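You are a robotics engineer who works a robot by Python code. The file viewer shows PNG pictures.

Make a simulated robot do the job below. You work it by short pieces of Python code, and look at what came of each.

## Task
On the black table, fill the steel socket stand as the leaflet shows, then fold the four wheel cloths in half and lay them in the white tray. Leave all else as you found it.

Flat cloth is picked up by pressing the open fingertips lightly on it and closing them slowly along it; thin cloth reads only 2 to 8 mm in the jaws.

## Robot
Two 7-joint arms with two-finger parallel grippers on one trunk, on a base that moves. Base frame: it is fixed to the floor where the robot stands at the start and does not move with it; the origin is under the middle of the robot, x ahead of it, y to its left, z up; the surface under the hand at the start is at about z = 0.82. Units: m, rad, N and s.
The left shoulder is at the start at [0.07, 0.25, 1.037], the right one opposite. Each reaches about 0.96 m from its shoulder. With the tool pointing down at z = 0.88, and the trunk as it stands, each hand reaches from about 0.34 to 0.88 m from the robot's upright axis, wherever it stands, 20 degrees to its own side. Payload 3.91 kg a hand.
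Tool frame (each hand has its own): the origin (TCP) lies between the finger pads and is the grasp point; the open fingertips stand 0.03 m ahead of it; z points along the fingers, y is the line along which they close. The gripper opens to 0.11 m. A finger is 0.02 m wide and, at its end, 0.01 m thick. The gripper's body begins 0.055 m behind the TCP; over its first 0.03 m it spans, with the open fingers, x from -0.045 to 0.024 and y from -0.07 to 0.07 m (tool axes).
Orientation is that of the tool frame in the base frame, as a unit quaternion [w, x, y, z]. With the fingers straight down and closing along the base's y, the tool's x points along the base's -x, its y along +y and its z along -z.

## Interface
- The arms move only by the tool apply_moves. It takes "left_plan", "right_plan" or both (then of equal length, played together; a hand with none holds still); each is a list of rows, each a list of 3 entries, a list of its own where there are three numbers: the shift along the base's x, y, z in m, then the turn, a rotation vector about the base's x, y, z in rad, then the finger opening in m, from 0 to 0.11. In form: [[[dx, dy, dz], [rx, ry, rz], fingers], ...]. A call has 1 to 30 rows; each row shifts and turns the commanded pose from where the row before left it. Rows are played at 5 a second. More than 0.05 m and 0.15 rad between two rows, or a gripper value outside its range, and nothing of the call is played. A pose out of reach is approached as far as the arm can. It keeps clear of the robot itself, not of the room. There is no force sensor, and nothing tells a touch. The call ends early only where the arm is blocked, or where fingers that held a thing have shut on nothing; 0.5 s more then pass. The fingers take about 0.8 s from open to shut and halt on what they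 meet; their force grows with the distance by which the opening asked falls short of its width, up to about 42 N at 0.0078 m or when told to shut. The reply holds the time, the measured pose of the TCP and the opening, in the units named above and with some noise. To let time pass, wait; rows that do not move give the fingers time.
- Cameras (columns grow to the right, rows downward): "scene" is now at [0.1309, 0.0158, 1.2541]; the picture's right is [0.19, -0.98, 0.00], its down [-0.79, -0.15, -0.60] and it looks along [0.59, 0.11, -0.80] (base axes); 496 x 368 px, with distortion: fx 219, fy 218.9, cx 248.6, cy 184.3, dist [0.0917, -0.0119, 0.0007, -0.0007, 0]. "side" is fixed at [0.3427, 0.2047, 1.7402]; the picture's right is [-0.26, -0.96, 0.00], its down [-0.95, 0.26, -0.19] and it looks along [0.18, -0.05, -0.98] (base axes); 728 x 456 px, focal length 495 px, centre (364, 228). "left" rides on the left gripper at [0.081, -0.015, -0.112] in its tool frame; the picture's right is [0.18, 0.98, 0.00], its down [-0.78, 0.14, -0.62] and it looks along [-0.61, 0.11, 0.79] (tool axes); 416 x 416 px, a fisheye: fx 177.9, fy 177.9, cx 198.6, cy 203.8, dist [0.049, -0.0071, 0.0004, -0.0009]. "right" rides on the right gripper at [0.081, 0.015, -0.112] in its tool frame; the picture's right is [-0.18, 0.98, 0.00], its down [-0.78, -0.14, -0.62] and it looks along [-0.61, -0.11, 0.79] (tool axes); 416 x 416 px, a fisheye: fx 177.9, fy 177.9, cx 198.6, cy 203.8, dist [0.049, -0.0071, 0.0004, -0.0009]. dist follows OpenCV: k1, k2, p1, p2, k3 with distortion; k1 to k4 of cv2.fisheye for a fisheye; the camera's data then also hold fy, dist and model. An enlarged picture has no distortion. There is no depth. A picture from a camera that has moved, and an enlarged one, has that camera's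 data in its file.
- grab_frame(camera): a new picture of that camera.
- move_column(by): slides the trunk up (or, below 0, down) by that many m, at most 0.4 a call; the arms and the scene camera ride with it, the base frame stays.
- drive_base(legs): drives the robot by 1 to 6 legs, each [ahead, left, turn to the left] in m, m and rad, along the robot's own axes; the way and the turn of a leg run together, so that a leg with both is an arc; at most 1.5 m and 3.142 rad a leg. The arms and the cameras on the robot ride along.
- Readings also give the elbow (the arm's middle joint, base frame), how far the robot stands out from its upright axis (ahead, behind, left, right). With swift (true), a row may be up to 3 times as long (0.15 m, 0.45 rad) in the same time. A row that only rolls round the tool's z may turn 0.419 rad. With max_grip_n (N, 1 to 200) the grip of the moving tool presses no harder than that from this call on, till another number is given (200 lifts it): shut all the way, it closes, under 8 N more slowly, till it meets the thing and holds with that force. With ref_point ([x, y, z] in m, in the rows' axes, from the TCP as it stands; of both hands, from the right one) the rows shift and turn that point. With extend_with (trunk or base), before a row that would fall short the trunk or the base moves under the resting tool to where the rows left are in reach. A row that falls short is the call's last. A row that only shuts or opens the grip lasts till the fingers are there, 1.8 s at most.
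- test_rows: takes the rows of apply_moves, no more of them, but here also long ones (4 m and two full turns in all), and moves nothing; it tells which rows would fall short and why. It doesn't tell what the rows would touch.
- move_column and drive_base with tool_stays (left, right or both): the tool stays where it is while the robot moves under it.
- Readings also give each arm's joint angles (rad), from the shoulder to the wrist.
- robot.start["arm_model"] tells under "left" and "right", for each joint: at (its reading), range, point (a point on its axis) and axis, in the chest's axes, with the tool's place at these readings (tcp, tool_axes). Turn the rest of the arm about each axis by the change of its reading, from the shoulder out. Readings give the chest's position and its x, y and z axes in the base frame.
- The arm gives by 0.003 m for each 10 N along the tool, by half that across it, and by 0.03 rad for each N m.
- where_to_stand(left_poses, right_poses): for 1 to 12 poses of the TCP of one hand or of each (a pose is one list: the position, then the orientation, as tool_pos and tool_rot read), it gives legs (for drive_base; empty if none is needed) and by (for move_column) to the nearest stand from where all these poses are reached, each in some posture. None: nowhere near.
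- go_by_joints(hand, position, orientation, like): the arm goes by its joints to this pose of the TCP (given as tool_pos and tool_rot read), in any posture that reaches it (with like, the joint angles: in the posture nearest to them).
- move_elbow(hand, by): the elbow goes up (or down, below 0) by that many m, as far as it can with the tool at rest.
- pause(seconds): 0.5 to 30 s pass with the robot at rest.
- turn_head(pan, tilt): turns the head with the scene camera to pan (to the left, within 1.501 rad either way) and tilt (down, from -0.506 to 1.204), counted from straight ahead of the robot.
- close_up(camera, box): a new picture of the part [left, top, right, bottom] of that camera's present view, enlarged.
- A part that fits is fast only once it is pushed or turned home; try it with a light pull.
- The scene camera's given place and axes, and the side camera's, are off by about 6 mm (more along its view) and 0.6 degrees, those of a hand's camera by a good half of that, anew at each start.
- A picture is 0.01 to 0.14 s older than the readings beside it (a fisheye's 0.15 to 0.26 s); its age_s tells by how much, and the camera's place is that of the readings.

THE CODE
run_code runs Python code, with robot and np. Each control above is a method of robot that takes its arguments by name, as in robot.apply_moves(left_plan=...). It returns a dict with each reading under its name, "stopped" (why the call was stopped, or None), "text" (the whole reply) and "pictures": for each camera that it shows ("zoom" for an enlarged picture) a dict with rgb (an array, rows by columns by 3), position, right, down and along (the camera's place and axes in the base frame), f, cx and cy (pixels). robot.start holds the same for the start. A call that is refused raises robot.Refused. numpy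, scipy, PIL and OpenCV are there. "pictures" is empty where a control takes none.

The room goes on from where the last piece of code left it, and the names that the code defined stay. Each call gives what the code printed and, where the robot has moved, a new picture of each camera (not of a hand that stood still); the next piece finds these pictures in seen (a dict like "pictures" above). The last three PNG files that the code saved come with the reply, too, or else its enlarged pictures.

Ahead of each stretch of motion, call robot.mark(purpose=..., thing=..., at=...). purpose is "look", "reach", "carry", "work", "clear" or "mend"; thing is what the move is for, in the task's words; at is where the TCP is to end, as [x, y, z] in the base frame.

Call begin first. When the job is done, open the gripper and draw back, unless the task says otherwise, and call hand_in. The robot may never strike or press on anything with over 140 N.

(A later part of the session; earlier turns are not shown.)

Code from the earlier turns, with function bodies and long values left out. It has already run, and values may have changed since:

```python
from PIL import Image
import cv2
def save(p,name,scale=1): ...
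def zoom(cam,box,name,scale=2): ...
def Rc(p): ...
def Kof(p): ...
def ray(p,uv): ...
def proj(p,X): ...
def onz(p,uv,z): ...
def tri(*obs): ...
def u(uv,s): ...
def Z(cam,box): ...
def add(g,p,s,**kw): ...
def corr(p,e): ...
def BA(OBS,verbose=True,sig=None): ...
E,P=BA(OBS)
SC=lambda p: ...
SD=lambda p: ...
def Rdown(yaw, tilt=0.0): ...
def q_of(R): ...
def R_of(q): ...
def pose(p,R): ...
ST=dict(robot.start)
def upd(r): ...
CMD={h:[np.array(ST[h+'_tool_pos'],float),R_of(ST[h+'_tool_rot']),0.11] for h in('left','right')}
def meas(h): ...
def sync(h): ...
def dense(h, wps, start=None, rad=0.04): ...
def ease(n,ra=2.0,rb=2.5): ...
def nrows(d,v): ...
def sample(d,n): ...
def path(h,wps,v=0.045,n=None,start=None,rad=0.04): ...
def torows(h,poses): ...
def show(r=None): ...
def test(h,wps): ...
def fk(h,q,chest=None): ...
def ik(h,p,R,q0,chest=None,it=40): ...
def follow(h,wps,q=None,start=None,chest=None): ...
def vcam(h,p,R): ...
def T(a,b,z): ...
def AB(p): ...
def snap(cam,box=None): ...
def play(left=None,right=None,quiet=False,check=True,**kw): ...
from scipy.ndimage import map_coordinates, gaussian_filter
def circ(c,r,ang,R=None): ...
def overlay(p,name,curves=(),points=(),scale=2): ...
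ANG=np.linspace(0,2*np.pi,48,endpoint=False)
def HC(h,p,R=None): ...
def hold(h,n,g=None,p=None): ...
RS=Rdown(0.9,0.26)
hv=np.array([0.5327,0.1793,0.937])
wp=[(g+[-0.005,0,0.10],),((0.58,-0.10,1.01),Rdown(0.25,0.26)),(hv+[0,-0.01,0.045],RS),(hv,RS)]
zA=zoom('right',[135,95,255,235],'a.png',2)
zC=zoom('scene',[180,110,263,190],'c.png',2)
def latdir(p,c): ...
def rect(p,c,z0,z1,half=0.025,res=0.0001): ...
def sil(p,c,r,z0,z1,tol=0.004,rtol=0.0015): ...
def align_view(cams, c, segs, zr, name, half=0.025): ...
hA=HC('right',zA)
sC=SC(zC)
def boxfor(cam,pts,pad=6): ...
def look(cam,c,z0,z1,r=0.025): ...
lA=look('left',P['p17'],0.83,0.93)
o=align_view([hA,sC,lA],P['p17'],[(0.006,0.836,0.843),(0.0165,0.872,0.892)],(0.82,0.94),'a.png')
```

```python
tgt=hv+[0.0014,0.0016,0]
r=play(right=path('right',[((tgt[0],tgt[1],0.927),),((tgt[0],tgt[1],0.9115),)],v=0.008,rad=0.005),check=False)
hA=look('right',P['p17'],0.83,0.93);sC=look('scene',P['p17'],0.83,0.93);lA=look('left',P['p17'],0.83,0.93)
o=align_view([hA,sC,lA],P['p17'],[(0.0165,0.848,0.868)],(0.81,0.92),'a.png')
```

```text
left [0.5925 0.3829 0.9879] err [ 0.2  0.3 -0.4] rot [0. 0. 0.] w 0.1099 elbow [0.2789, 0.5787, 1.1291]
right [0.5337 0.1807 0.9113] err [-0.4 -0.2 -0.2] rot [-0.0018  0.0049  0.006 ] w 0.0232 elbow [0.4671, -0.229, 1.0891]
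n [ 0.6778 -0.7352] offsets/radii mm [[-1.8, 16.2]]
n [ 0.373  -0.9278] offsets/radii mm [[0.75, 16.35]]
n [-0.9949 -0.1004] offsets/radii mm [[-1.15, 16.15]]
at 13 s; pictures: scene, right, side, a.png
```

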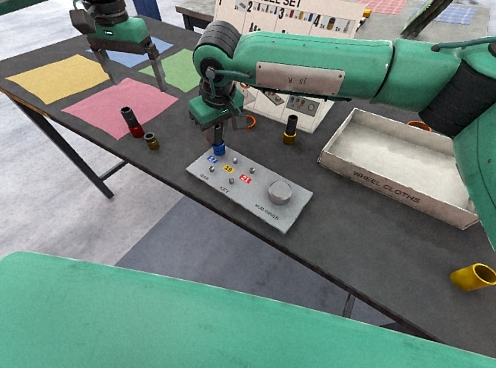

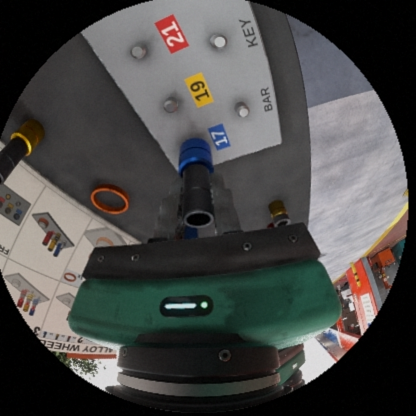

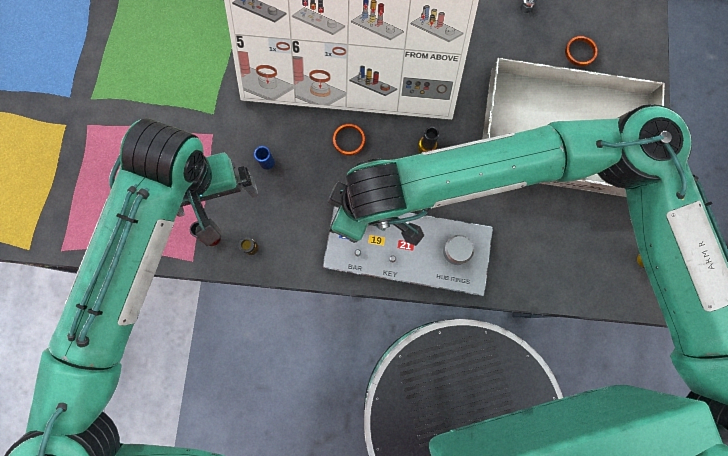

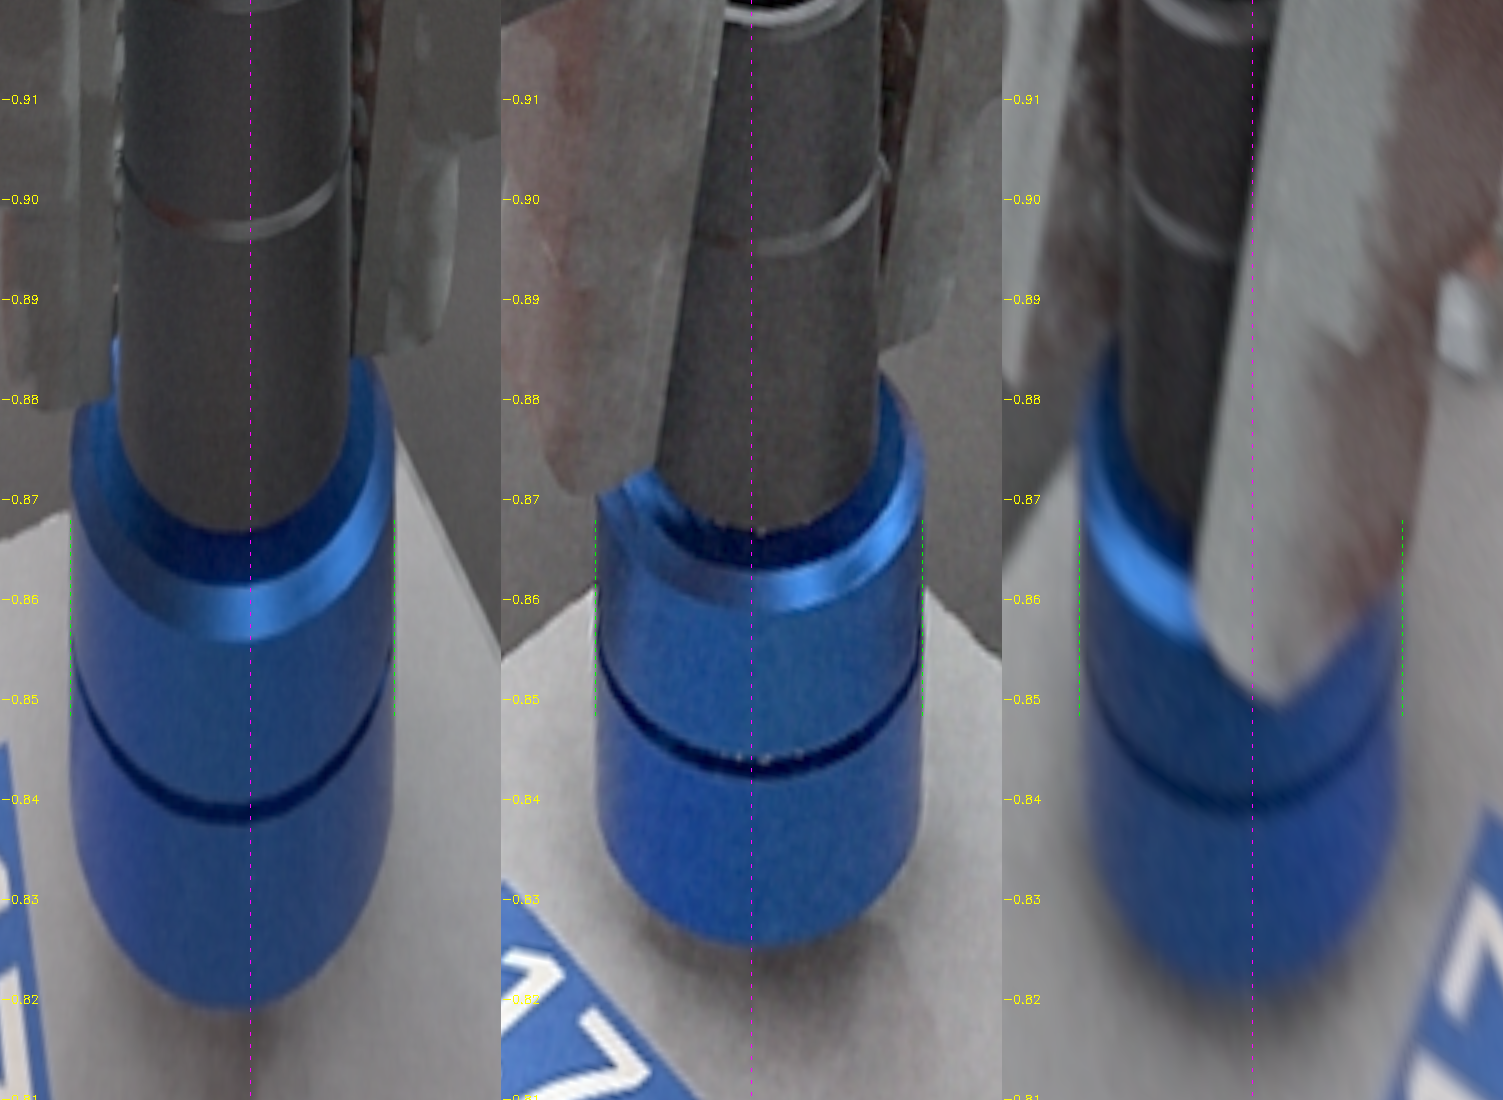

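```python
robot.mark(purpose='work',thing='blue socket',at=[float(tgt[0]),float(tgt[1]),0.9045])
def zrows(h,zs,g=None):
    p,R,gg=CMD[h];return [(np.array([p[0],p[1],z]),R,gg if g is None else g) for z in zs]
r=play(right=zrows('right',[0.909,0.906,0.903,0.9005,0.898,0.898]),check=False)
print(r['text'])
hA=look('right',P['p17'],0.83,0.93);sC=look('scene',P['p17'],0.83,0.93);lA=look('left',P['p17'],0.83,0.93)
o=align_view([hA,sC,lA],P['p17'],[(0.0165,0.842,0.86)],(0.81,0.92),'a.png')
```

```text
left [0.5916 0.3828 0.9882] err [-0.7  0.2 -0.1] rot [0. 0. 0.] w 0.1099 elbow [0.2789, 0.5787, 1.1291]
right [0.5335 0.1811 0.9042] err [-0.6  0.2  6.2] rot [-0.0036 -0.0004  0.0053] w 0.0232 elbow [0.4669, -0.2281, 1.085]
clock: 14.3
left_tool_pos: [0.5916, 0.3828, 0.9882]
left_tool_rot: [0.001, 0.001, 1.0, -0.001]
left_gripper_width: 0.1099
left_joint angles: [2.005, 1.012, -1.798, 1.646, 1.806, -1.695, 0.621]
left_elbow: [0.2789, 0.5787, 1.1291]
right_tool_pos: [0.5335, 0.1811, 0.9042]
right_tool_rot: [0.116, -0.434, 0.892, 0.055]
right_gripper_width: 0.0232
right_joint angles: [1.691, -0.005, -1.569, 1.531, -1.611, 1.368, -2.496]
right_elbow: [0.4669, -0.2281, 1.085]
right joints allow a turn about the tool's z of: [5.76, -0.524]
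trunk travel left (down, up): [-0.472, 0.468]
robot x, y, heading: [0.0011, -0.0008, 0.001]
stands out: [0.64, 0.29, 0.66, 0.31]
chest position: [0.0031, 0.0018, 1.0368]
chest axes: [[1.0, 0.0, -0.0029], [0.0, 1.0, -0.0017], [0.0029, 0.0017, 1.0]]
head pan, tilt: [0.192, 0.927]
n [ 0.6707 -0.7417] offsets/radii mm [[-2.0, 16.2]]
n [ 0.3725 -0.928 ] offsets/radii mm [[0.5, 16.3]]
n [-0.9945 -0.1048] offsets/radii mm [[-1.25, 16.15]]
at 14 s; pictures: scene, right, side, a.png
```

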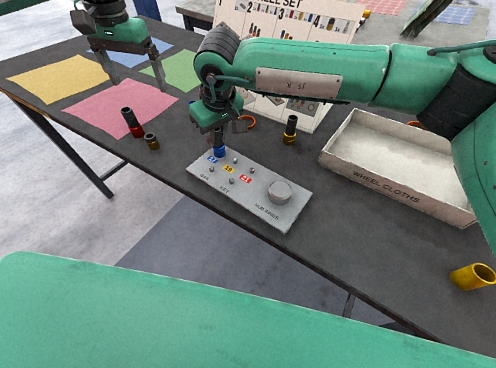

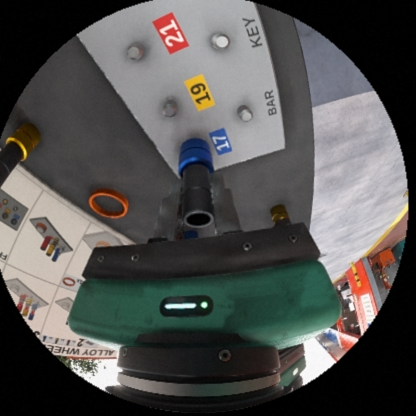

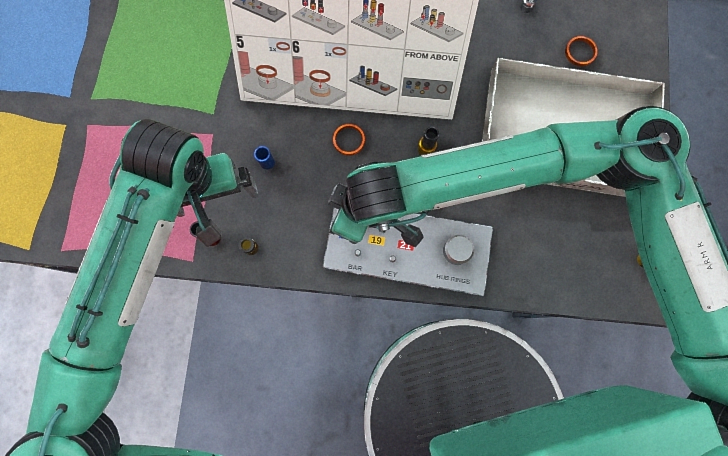

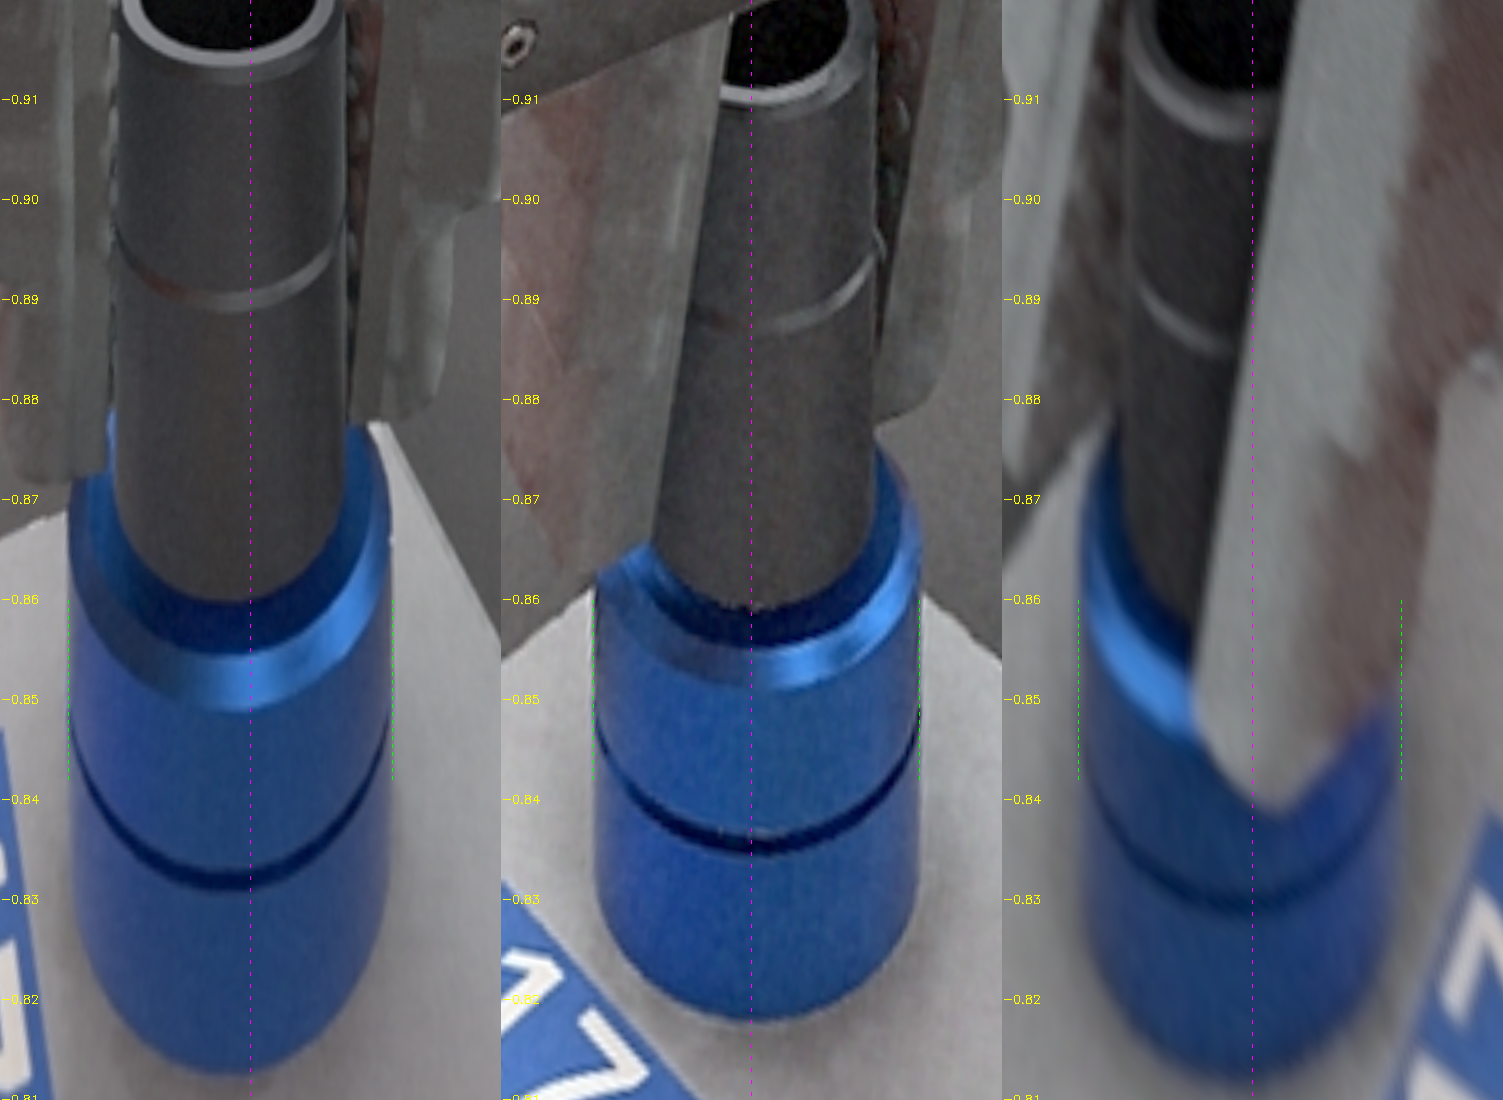

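```python
r=play(right=zrows('right',[0.902,0.905,0.9065,0.9065]),check=False)
sC2=look('scene',P['p17'],0.83,0.93);hA2=look('right',P['p17'],0.83,0.93)
o=align_view([hA2,sC,sC2],P['p17'],[(0.0165,0.842,0.86)],(0.81,0.88),'a.png')
```

```text
left [0.5925 0.3829 0.9881] err [ 0.2  0.3 -0.2] rot [0. 0. 0.] w 0.1099 elbow [0.2789, 0.5787, 1.1291]
right [0.5339 0.181  0.9054] err [-0.2  0.1 -1.1] rot [-0.0016  0.005   0.0042] w 0.0232 elbow [0.4669, -0.2281, 1.085]
n [ 0.6773 -0.7358] offsets/radii mm [[-1.8, 16.2]]
n [ 0.3725 -0.928 ] offsets/radii mm [[0.5, 16.3]]
n [ 0.3729 -0.9279] offsets/radii mm [[0.6, 16.3]]
at 15 s; pictures: scene, side, a.png
```

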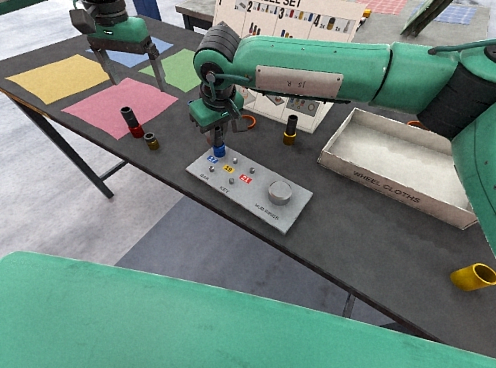

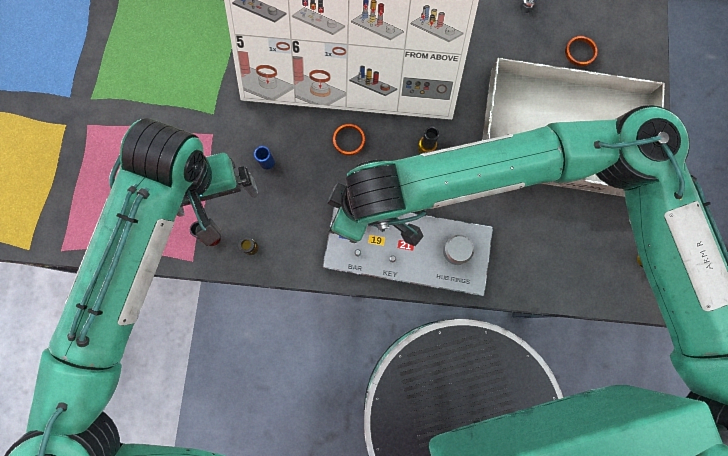

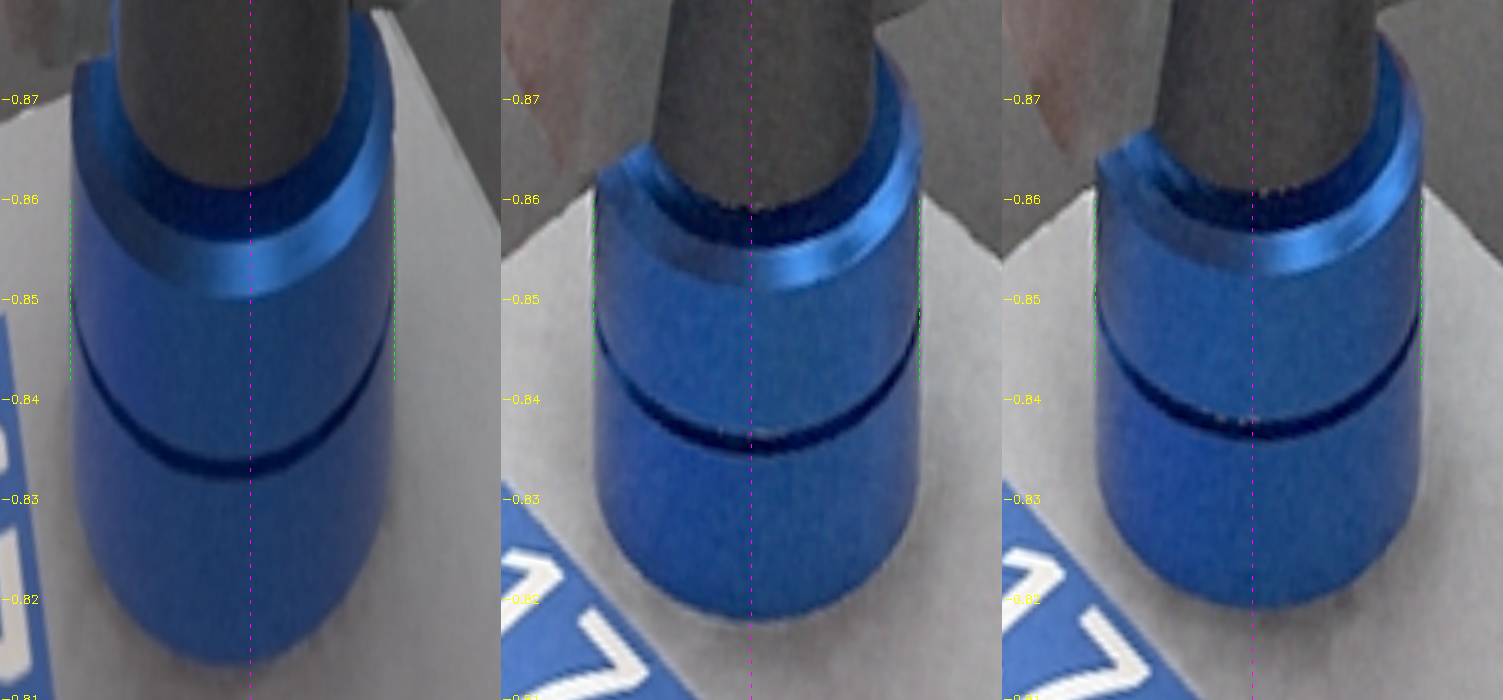

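```python
r=play(right=zrows('right',[0.9085,0.9085]),check=False)
sC3=look('scene',P['p17'],0.83,0.93)
o=align_view([sC,sC2,sC3],P['p17'],[(0.0165,0.842,0.86)],(0.81,0.88),'a.png')
```

```text
left [0.5924 0.3829 0.9881] err [ 0.1  0.3 -0.2] rot [0. 0. 0.] w 0.1099 elbow [0.2789, 0.5787, 1.1291]
right [0.5338 0.1811 0.9079] err [-0.3  0.2 -0.6] rot [-0.0016  0.005   0.0042] w 0.0232 elbow [0.4669, -0.2279, 1.087]
n [ 0.3725 -0.928 ] offsets/radii mm [[0.5, 16.3]]
n [ 0.3729 -0.9279] offsets/radii mm [[0.6, 16.3]]
n [ 0.3729 -0.9279] offsets/radii mm [[0.6, 16.3]]
at 16 s; pictures: scene, side, a.png
```

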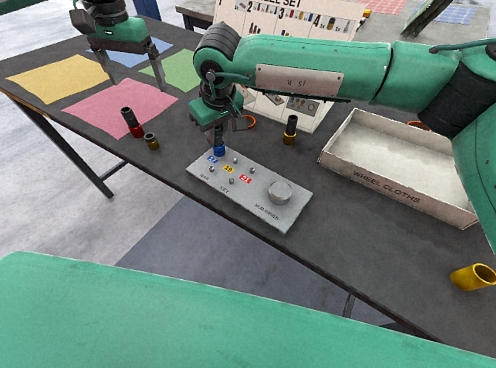

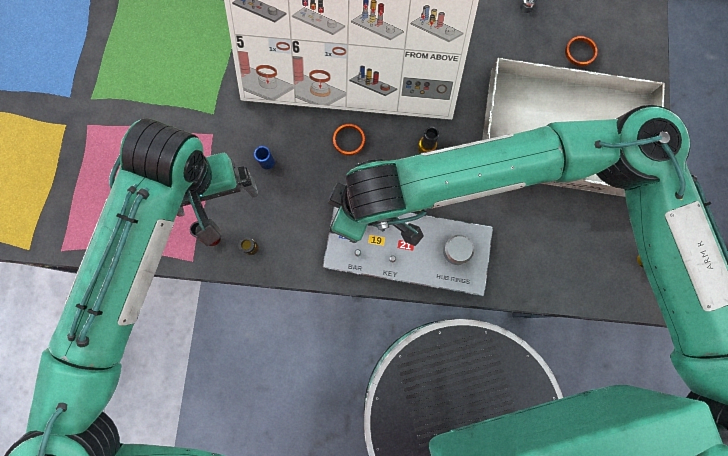

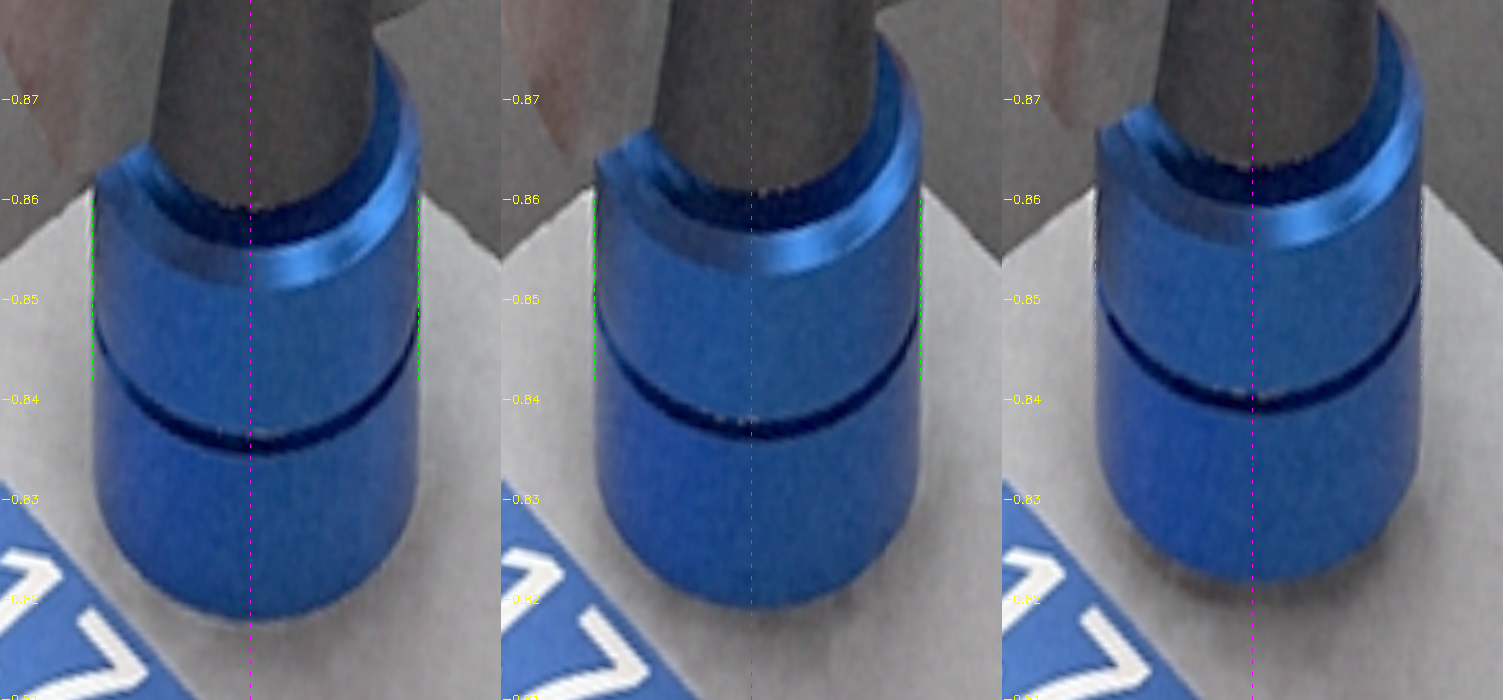

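```python
robot.mark(purpose='work',thing='blue socket',at=[float(tgt[0]),float(tgt[1]),0.9045])
r=play(right=zrows('right',[0.914,0.920,0.922,0.922,0.917,0.911,0.906,0.901,0.896,0.892,0.892,0.892]),check=False)
sC4=look('scene',P['p17'],0.83,0.93)
r=play(right=zrows('right',[0.898,0.903,0.9045]),check=False)
sC5=look('scene',P['p17'],0.83,0.93)
r=play(right=zrows('right',[0.906]),check=False)
sC6=look('scene',P['p17'],0.83,0.93)
o=align_view([sC4,sC5,sC6],P['p17'],[(0.0165,0.842,0.86)],(0.81,0.88),'a.png')
```

```text
left [0.5916 0.3825 0.9881] err [-0.7 -0.1 -0.2] rot [-0.     0.     0.002] w 0.1099 elbow [0.2789, 0.5787, 1.1291]
right [0.5332 0.1812 0.904 ] err [-0.9  0.3 12. ] rot [-0.0028 -0.0022  0.0052] w 0.0232 elbow [0.4671, -0.227, 1.0839]
left [0.5927 0.3827 0.9879] err [ 0.4  0.1 -0.4] rot [0. 0. 0.] w 0.1099 elbow [0.2789, 0.5787, 1.1291]
right [0.5337 0.1812 0.9041] err [-0.4  0.3 -0.4] rot [-0.0033  0.0042  0.004 ] w 0.0232 elbow [0.4671, -0.228, 1.0851]
left [0.5924 0.3827 0.9883] err [0.1 0.1 0. ] rot [0. 0. 0.] w 0.1099 elbow [0.2789, 0.5787, 1.1291]
right [0.5338 0.1812 0.9055] err [-0.3  0.3 -0.5] rot [-0.0027  0.0067  0.0061] w 0.0232 elbow [0.4671, -0.228, 1.0851]
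n [ 0.3725 -0.928 ] offsets/radii mm [[0.6, 16.3]]
n [ 0.373  -0.9278] offsets/radii mm [[0.5, 16.3]]
n [ 0.3729 -0.9279] offsets/radii mm [[0.55, 16.35]]
at 19 s; pictures: scene, side, a.png
```

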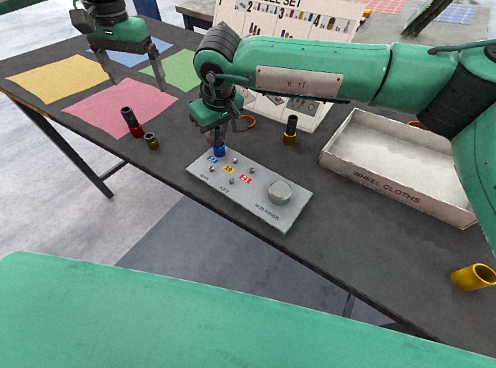

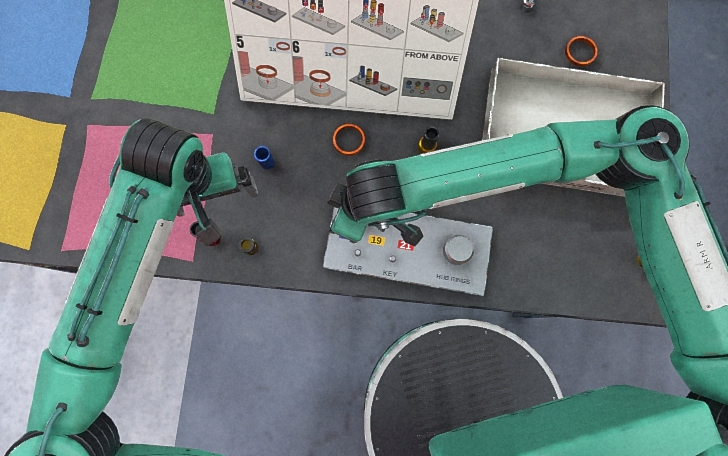

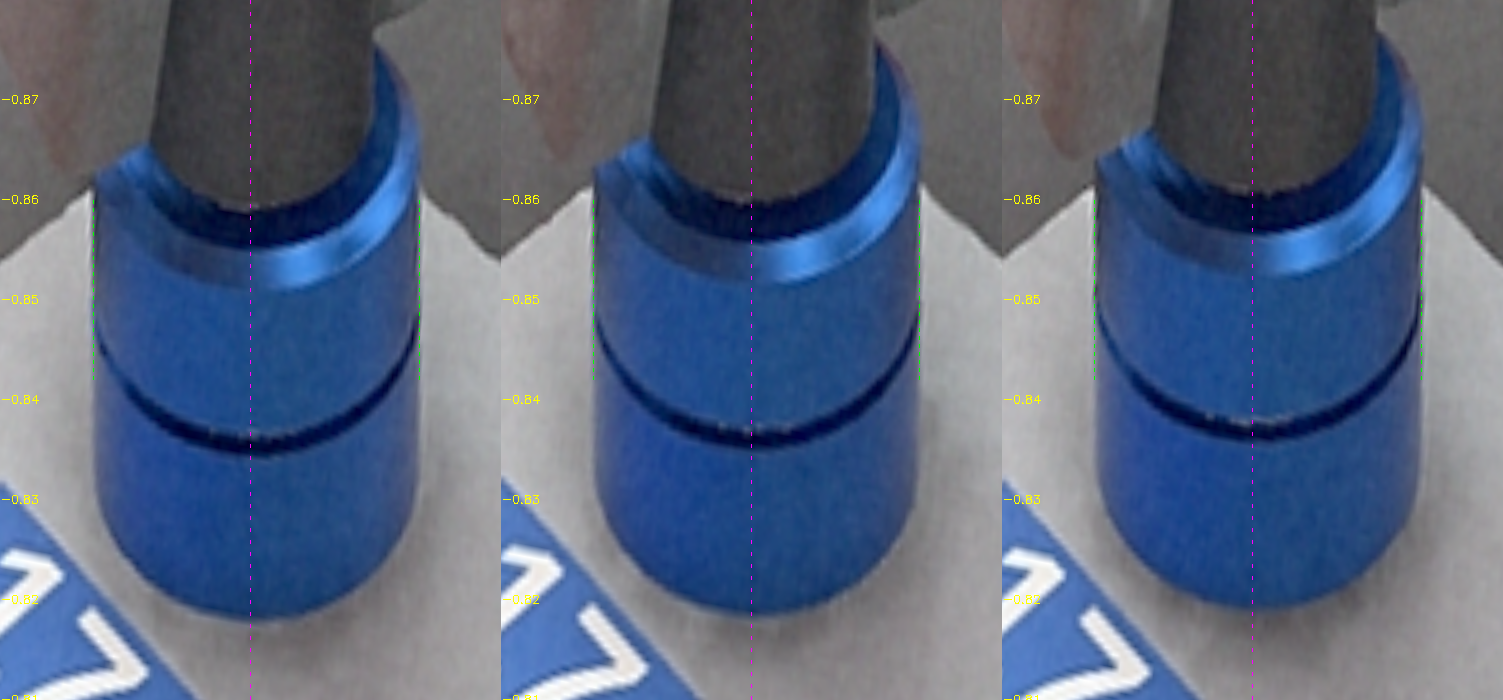

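```python
r=play(right=zrows('right',[0.913,0.920,0.922,0.917,0.910,0.904,0.899,0.896,0.896,0.900,0.9035]),check=False)
sC4=look('scene',P['p17'],0.83,0.93)
r=play(right=zrows('right',[0.9052]),check=False)
sC5=look('scene',P['p17'],0.83,0.93)
o=align_view([sC4,sC5,sC6],P['p17'],[(0.0165,0.842,0.86)],(0.81,0.88),'a.png')
yA=look('right',P['yeltop'],0.82,0.91)
save(yA,'b.png',2)
```

```text
left [0.5924 0.3826 0.9881] err [ 0.1  0.  -0.2] rot [0. 0. 0.] w 0.1099 elbow [0.2789, 0.5787, 1.1291]
right [0.5337 0.1811 0.9043] err [-0.4  0.2  0.8] rot [-0.0033  0.0042  0.004 ] w 0.0232 elbow [0.467, -0.228, 1.084]
left [0.5923 0.3827 0.9882] err [ 0.   0.1 -0.1] rot [0. 0. 0.] w 0.1099 elbow [0.2789, 0.5787, 1.1291]
right [0.5338 0.1811 0.9043] err [-0.3  0.2 -0.9] rot [-0.0016  0.005   0.0042] w 0.0232 elbow [0.4671, -0.2279, 1.0849]
n [ 0.3728 -0.9279] offsets/radii mm [[0.5, 16.3]]
n [ 0.3728 -0.9279] offsets/radii mm [[0.5, 16.3]]
n [ 0.3729 -0.9279] offsets/radii mm [[0.55, 16.35]]
at 22 s; pictures: scene, side, a.png, b.png
```

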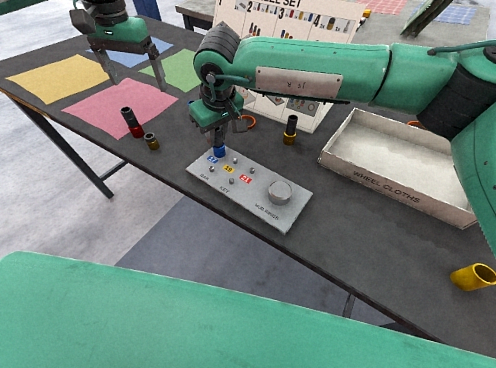

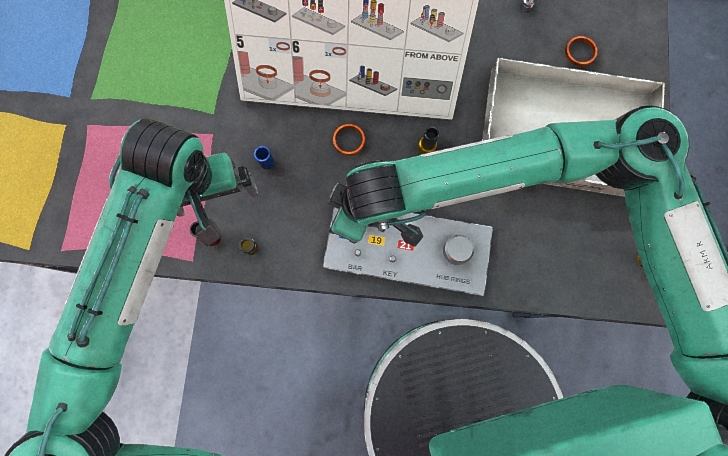

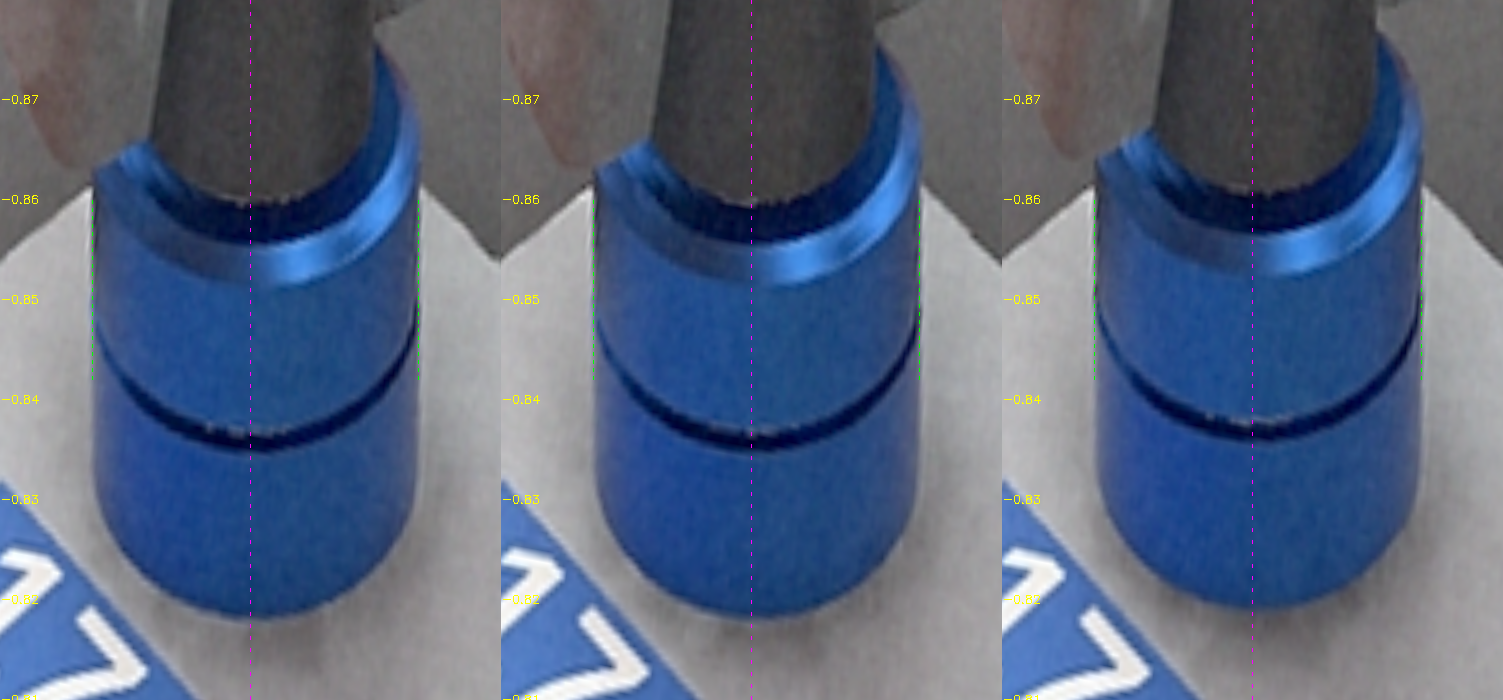

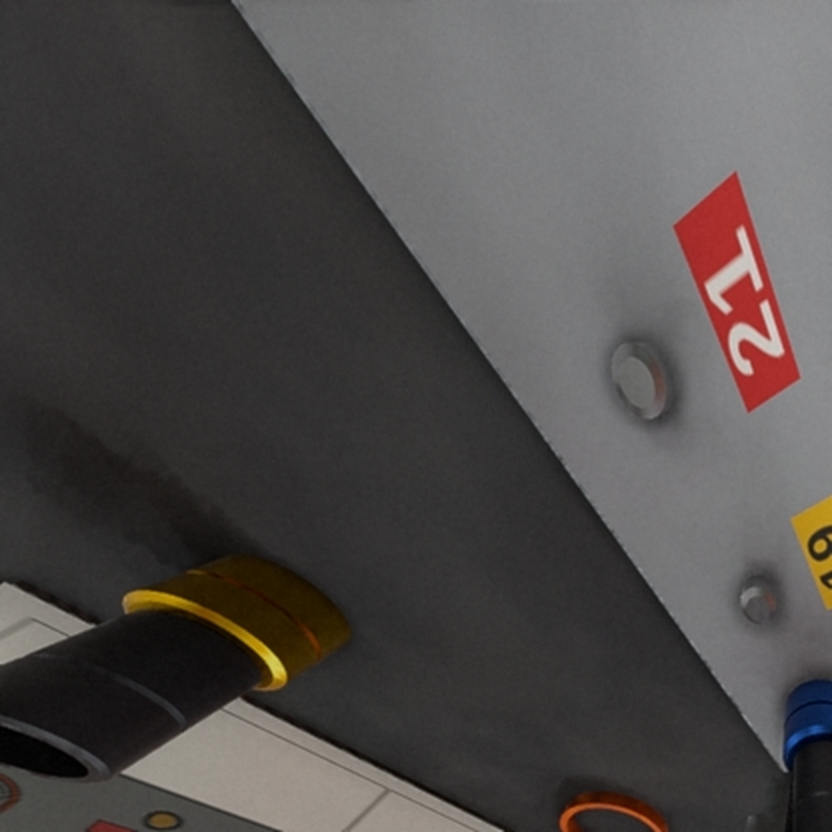

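```python
SEAT={'p17':meas('right')[0].copy()}
robot.mark(purpose='clear',thing='blue socket',at=[0.534,0.181,0.965])
p0=CMD['right'][0].copy()
r=play(right=zrows('right',[0.9045,0.9045],g=0.06)+path('right',[((p0[0],p0[1],0.945),None,0.06)],start=[np.array([p0[0],p0[1],0.9045]),CMD['right'][1],0.06],v=0.03)[:0],check=False,quiet=True)
RY=Rdown(0.45,0.26)
yel=np.array([0.6335,0.0005,0.891])
robot.mark(purpose='reach',thing='yellow socket',at=list(yel))
r=play(right=path('right',[((p0[0],p0[1]-0.002,0.975),),(yel+[-0.006,0,0.085],RY),(yel,RY)],v=0.04,rad=0.025))
print(ST['right_joint angles'])
hA=look('right',yel,0.82,0.91);sC=look('scene',yel,0.82,0.91);sD=look('side',yel,0.82,0.91)
o=align_view([hA,sC],yel,[(0.0168,0.825,0.845),(0.0125,0.865,0.895)],(0.79,0.92),'a.png',half=0.04)
```

```text
left [0.5923 0.3827 0.9881] err [ 0.   0.1 -0.2] rot [0. 0. 0.] w 0.1099 elbow [0.278, 0.579, 1.1291]
right [0.6328 0.0001 0.8904] err [-0.7 -0.4 -0.6] rot [-0.0011  0.0047  0.0015] w 0.0603 elbow [0.451, -0.3681, 1.0729]
[1.665, 0.349, -1.593, 1.604, -1.67, 1.398, -2.325]
n [ 0.2933 -0.956 ] offsets/radii mm [[-1.1, 16.0], [-1.4, 12.7]]
n [-0.0303 -0.9995] offsets/radii mm [[0.85, 16.05], [0.9, 12.8]]
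at 27 s; pictures: scene, right, side, a.png
```

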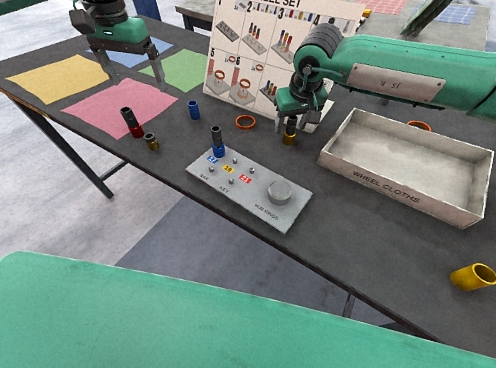

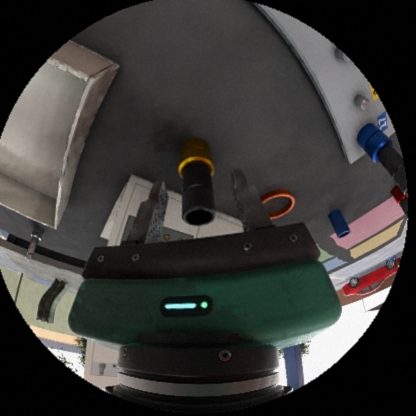

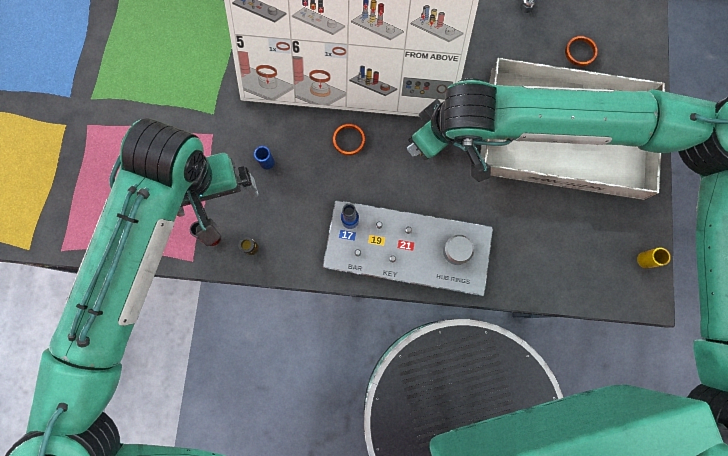

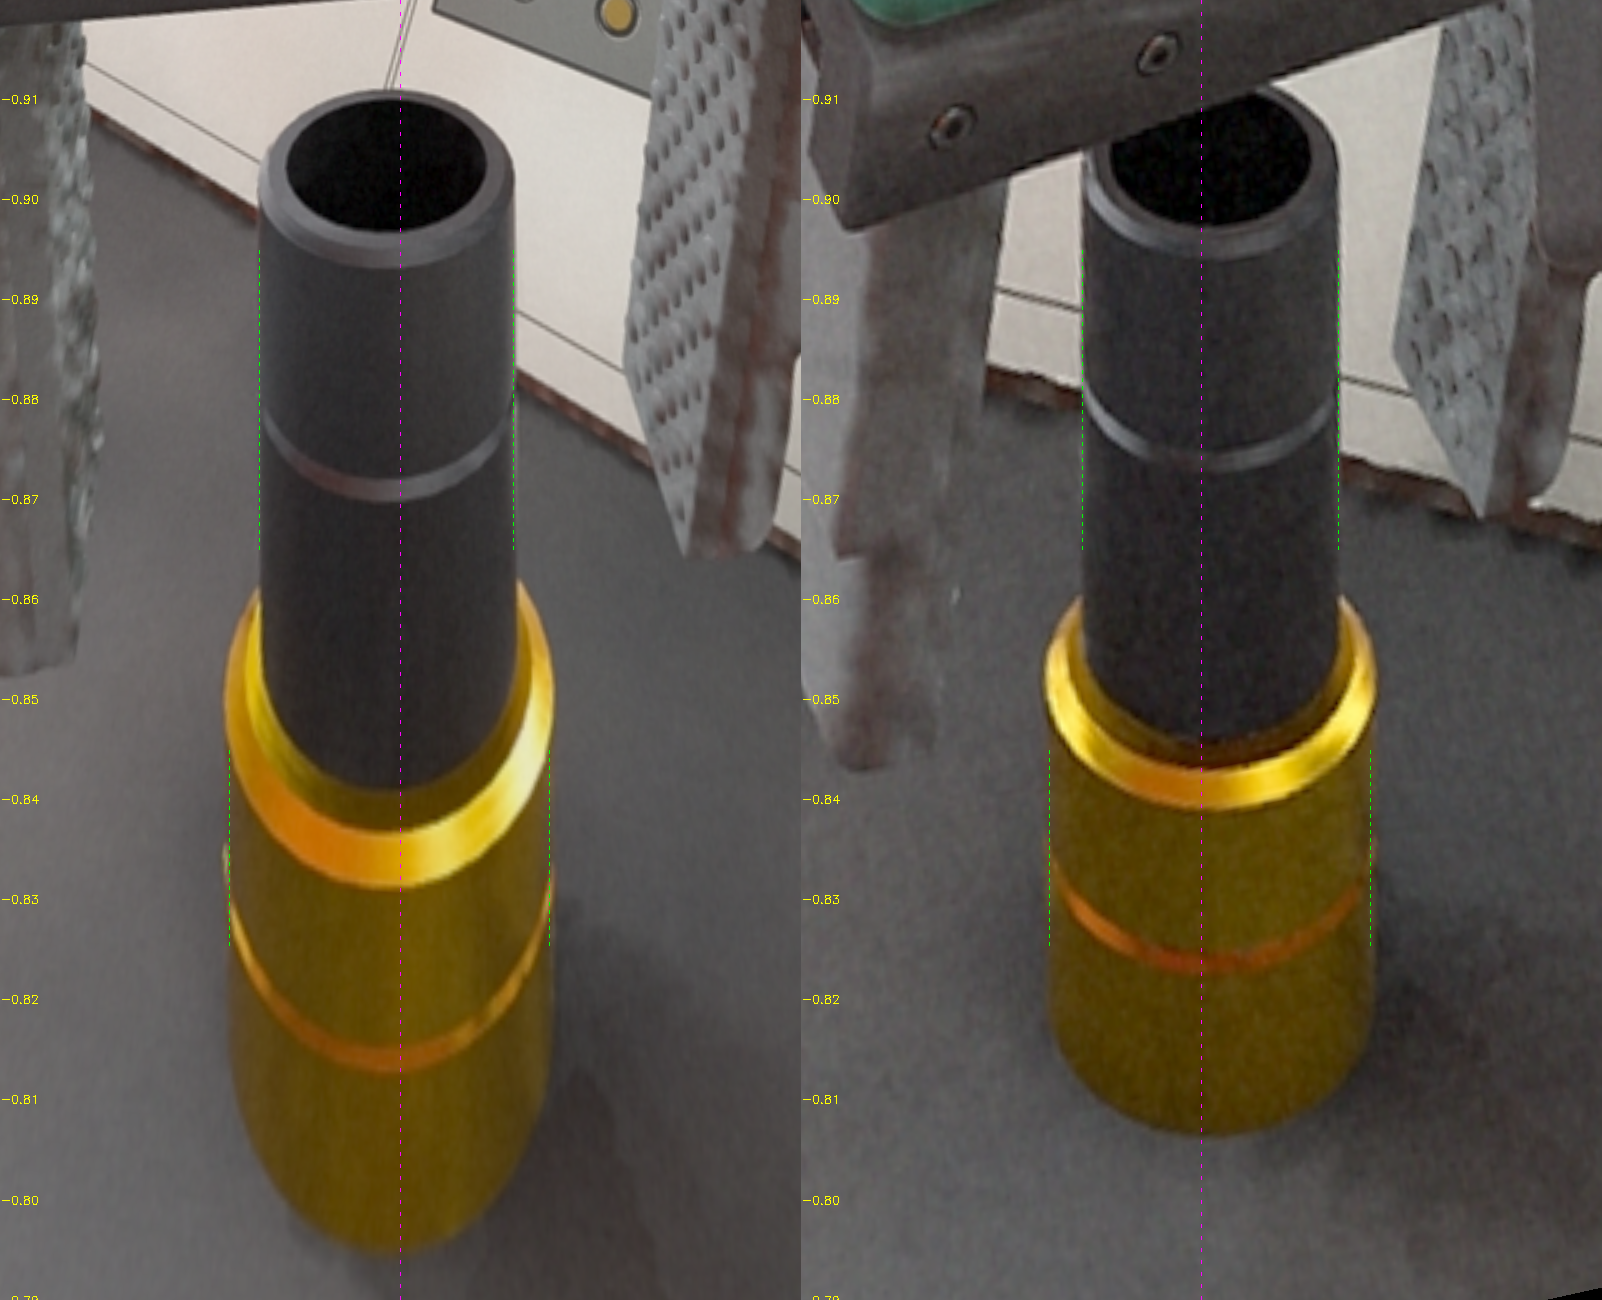

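```python
g=yel+[-0.0002,0.0006,0]
r=play(right=[(g,RY,0.04),(g,RY,0.027),(g,RY,0.0),(g,RY,0.0)],check=False)
assert 0.022<ST['right_gripper_width']<0.029
t19=np.array([0.5341,0.1809,0])+(P['p19']-P['p17'])*[1,1,0]+[-0.0002,0.0003,0.934]
robot.mark(purpose='carry',thing='yellow socket',at=[float(t19[0]),float(t19[1]),0.9045])
r=play(right=path('right',[(g+[-0.003,0.002,0.07],),(t19+[0.003,-0.004,0.027],RS),(t19,RS)],v=0.035,rad=0.025))
def three(c,z0,z1): return [look(k,c,z0,z1) for k in('right','scene','left')]
cams=three(P['p19'],0.83,0.92)
o=align_view(cams,P['p19'],[(0.006,0.836,0.843),(0.0163,0.868,0.888)],(0.81,0.91),'a.png')
```

```text
left [0.5923 0.3826 0.9881] err [ 0.   0.  -0.2] rot [0. 0. 0.] w 0.1099 elbow [0.278, 0.579, 1.1291]
right [0.6329 0.001  0.8904] err [-0.4 -0.1 -0.6] rot [-0.0045 -0.0004  0.0052] w 0.0255 elbow [0.451, -0.3669, 1.073]
left [0.5924 0.3827 0.988 ] err [ 0.1  0.1 -0.3] rot [0. 0. 0.] w 0.1099 elbow [0.2789, 0.5791, 1.1291]
right [0.5097 0.1315 0.9331] err [-0.836   0.1647 -0.9   ] rot [-0.      0.0058  0.0062] w 0.0255 elbow [0.465, -0.278, 1.099]
n [ 0.6719 -0.7406] offsets/radii mm [[-3.45, 5.65], [-2.5, 16.2]]
n [ 0.2842 -0.9588] offsets/radii mm [[-0.5, 6.0], [-0.3, 16.3]]
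n [-0.9998  0.0189] offsets/radii mm [[0.75, 5.75], [-1.65, 16.15]]
at 31 s; pictures: scene, right, side, a.png
```

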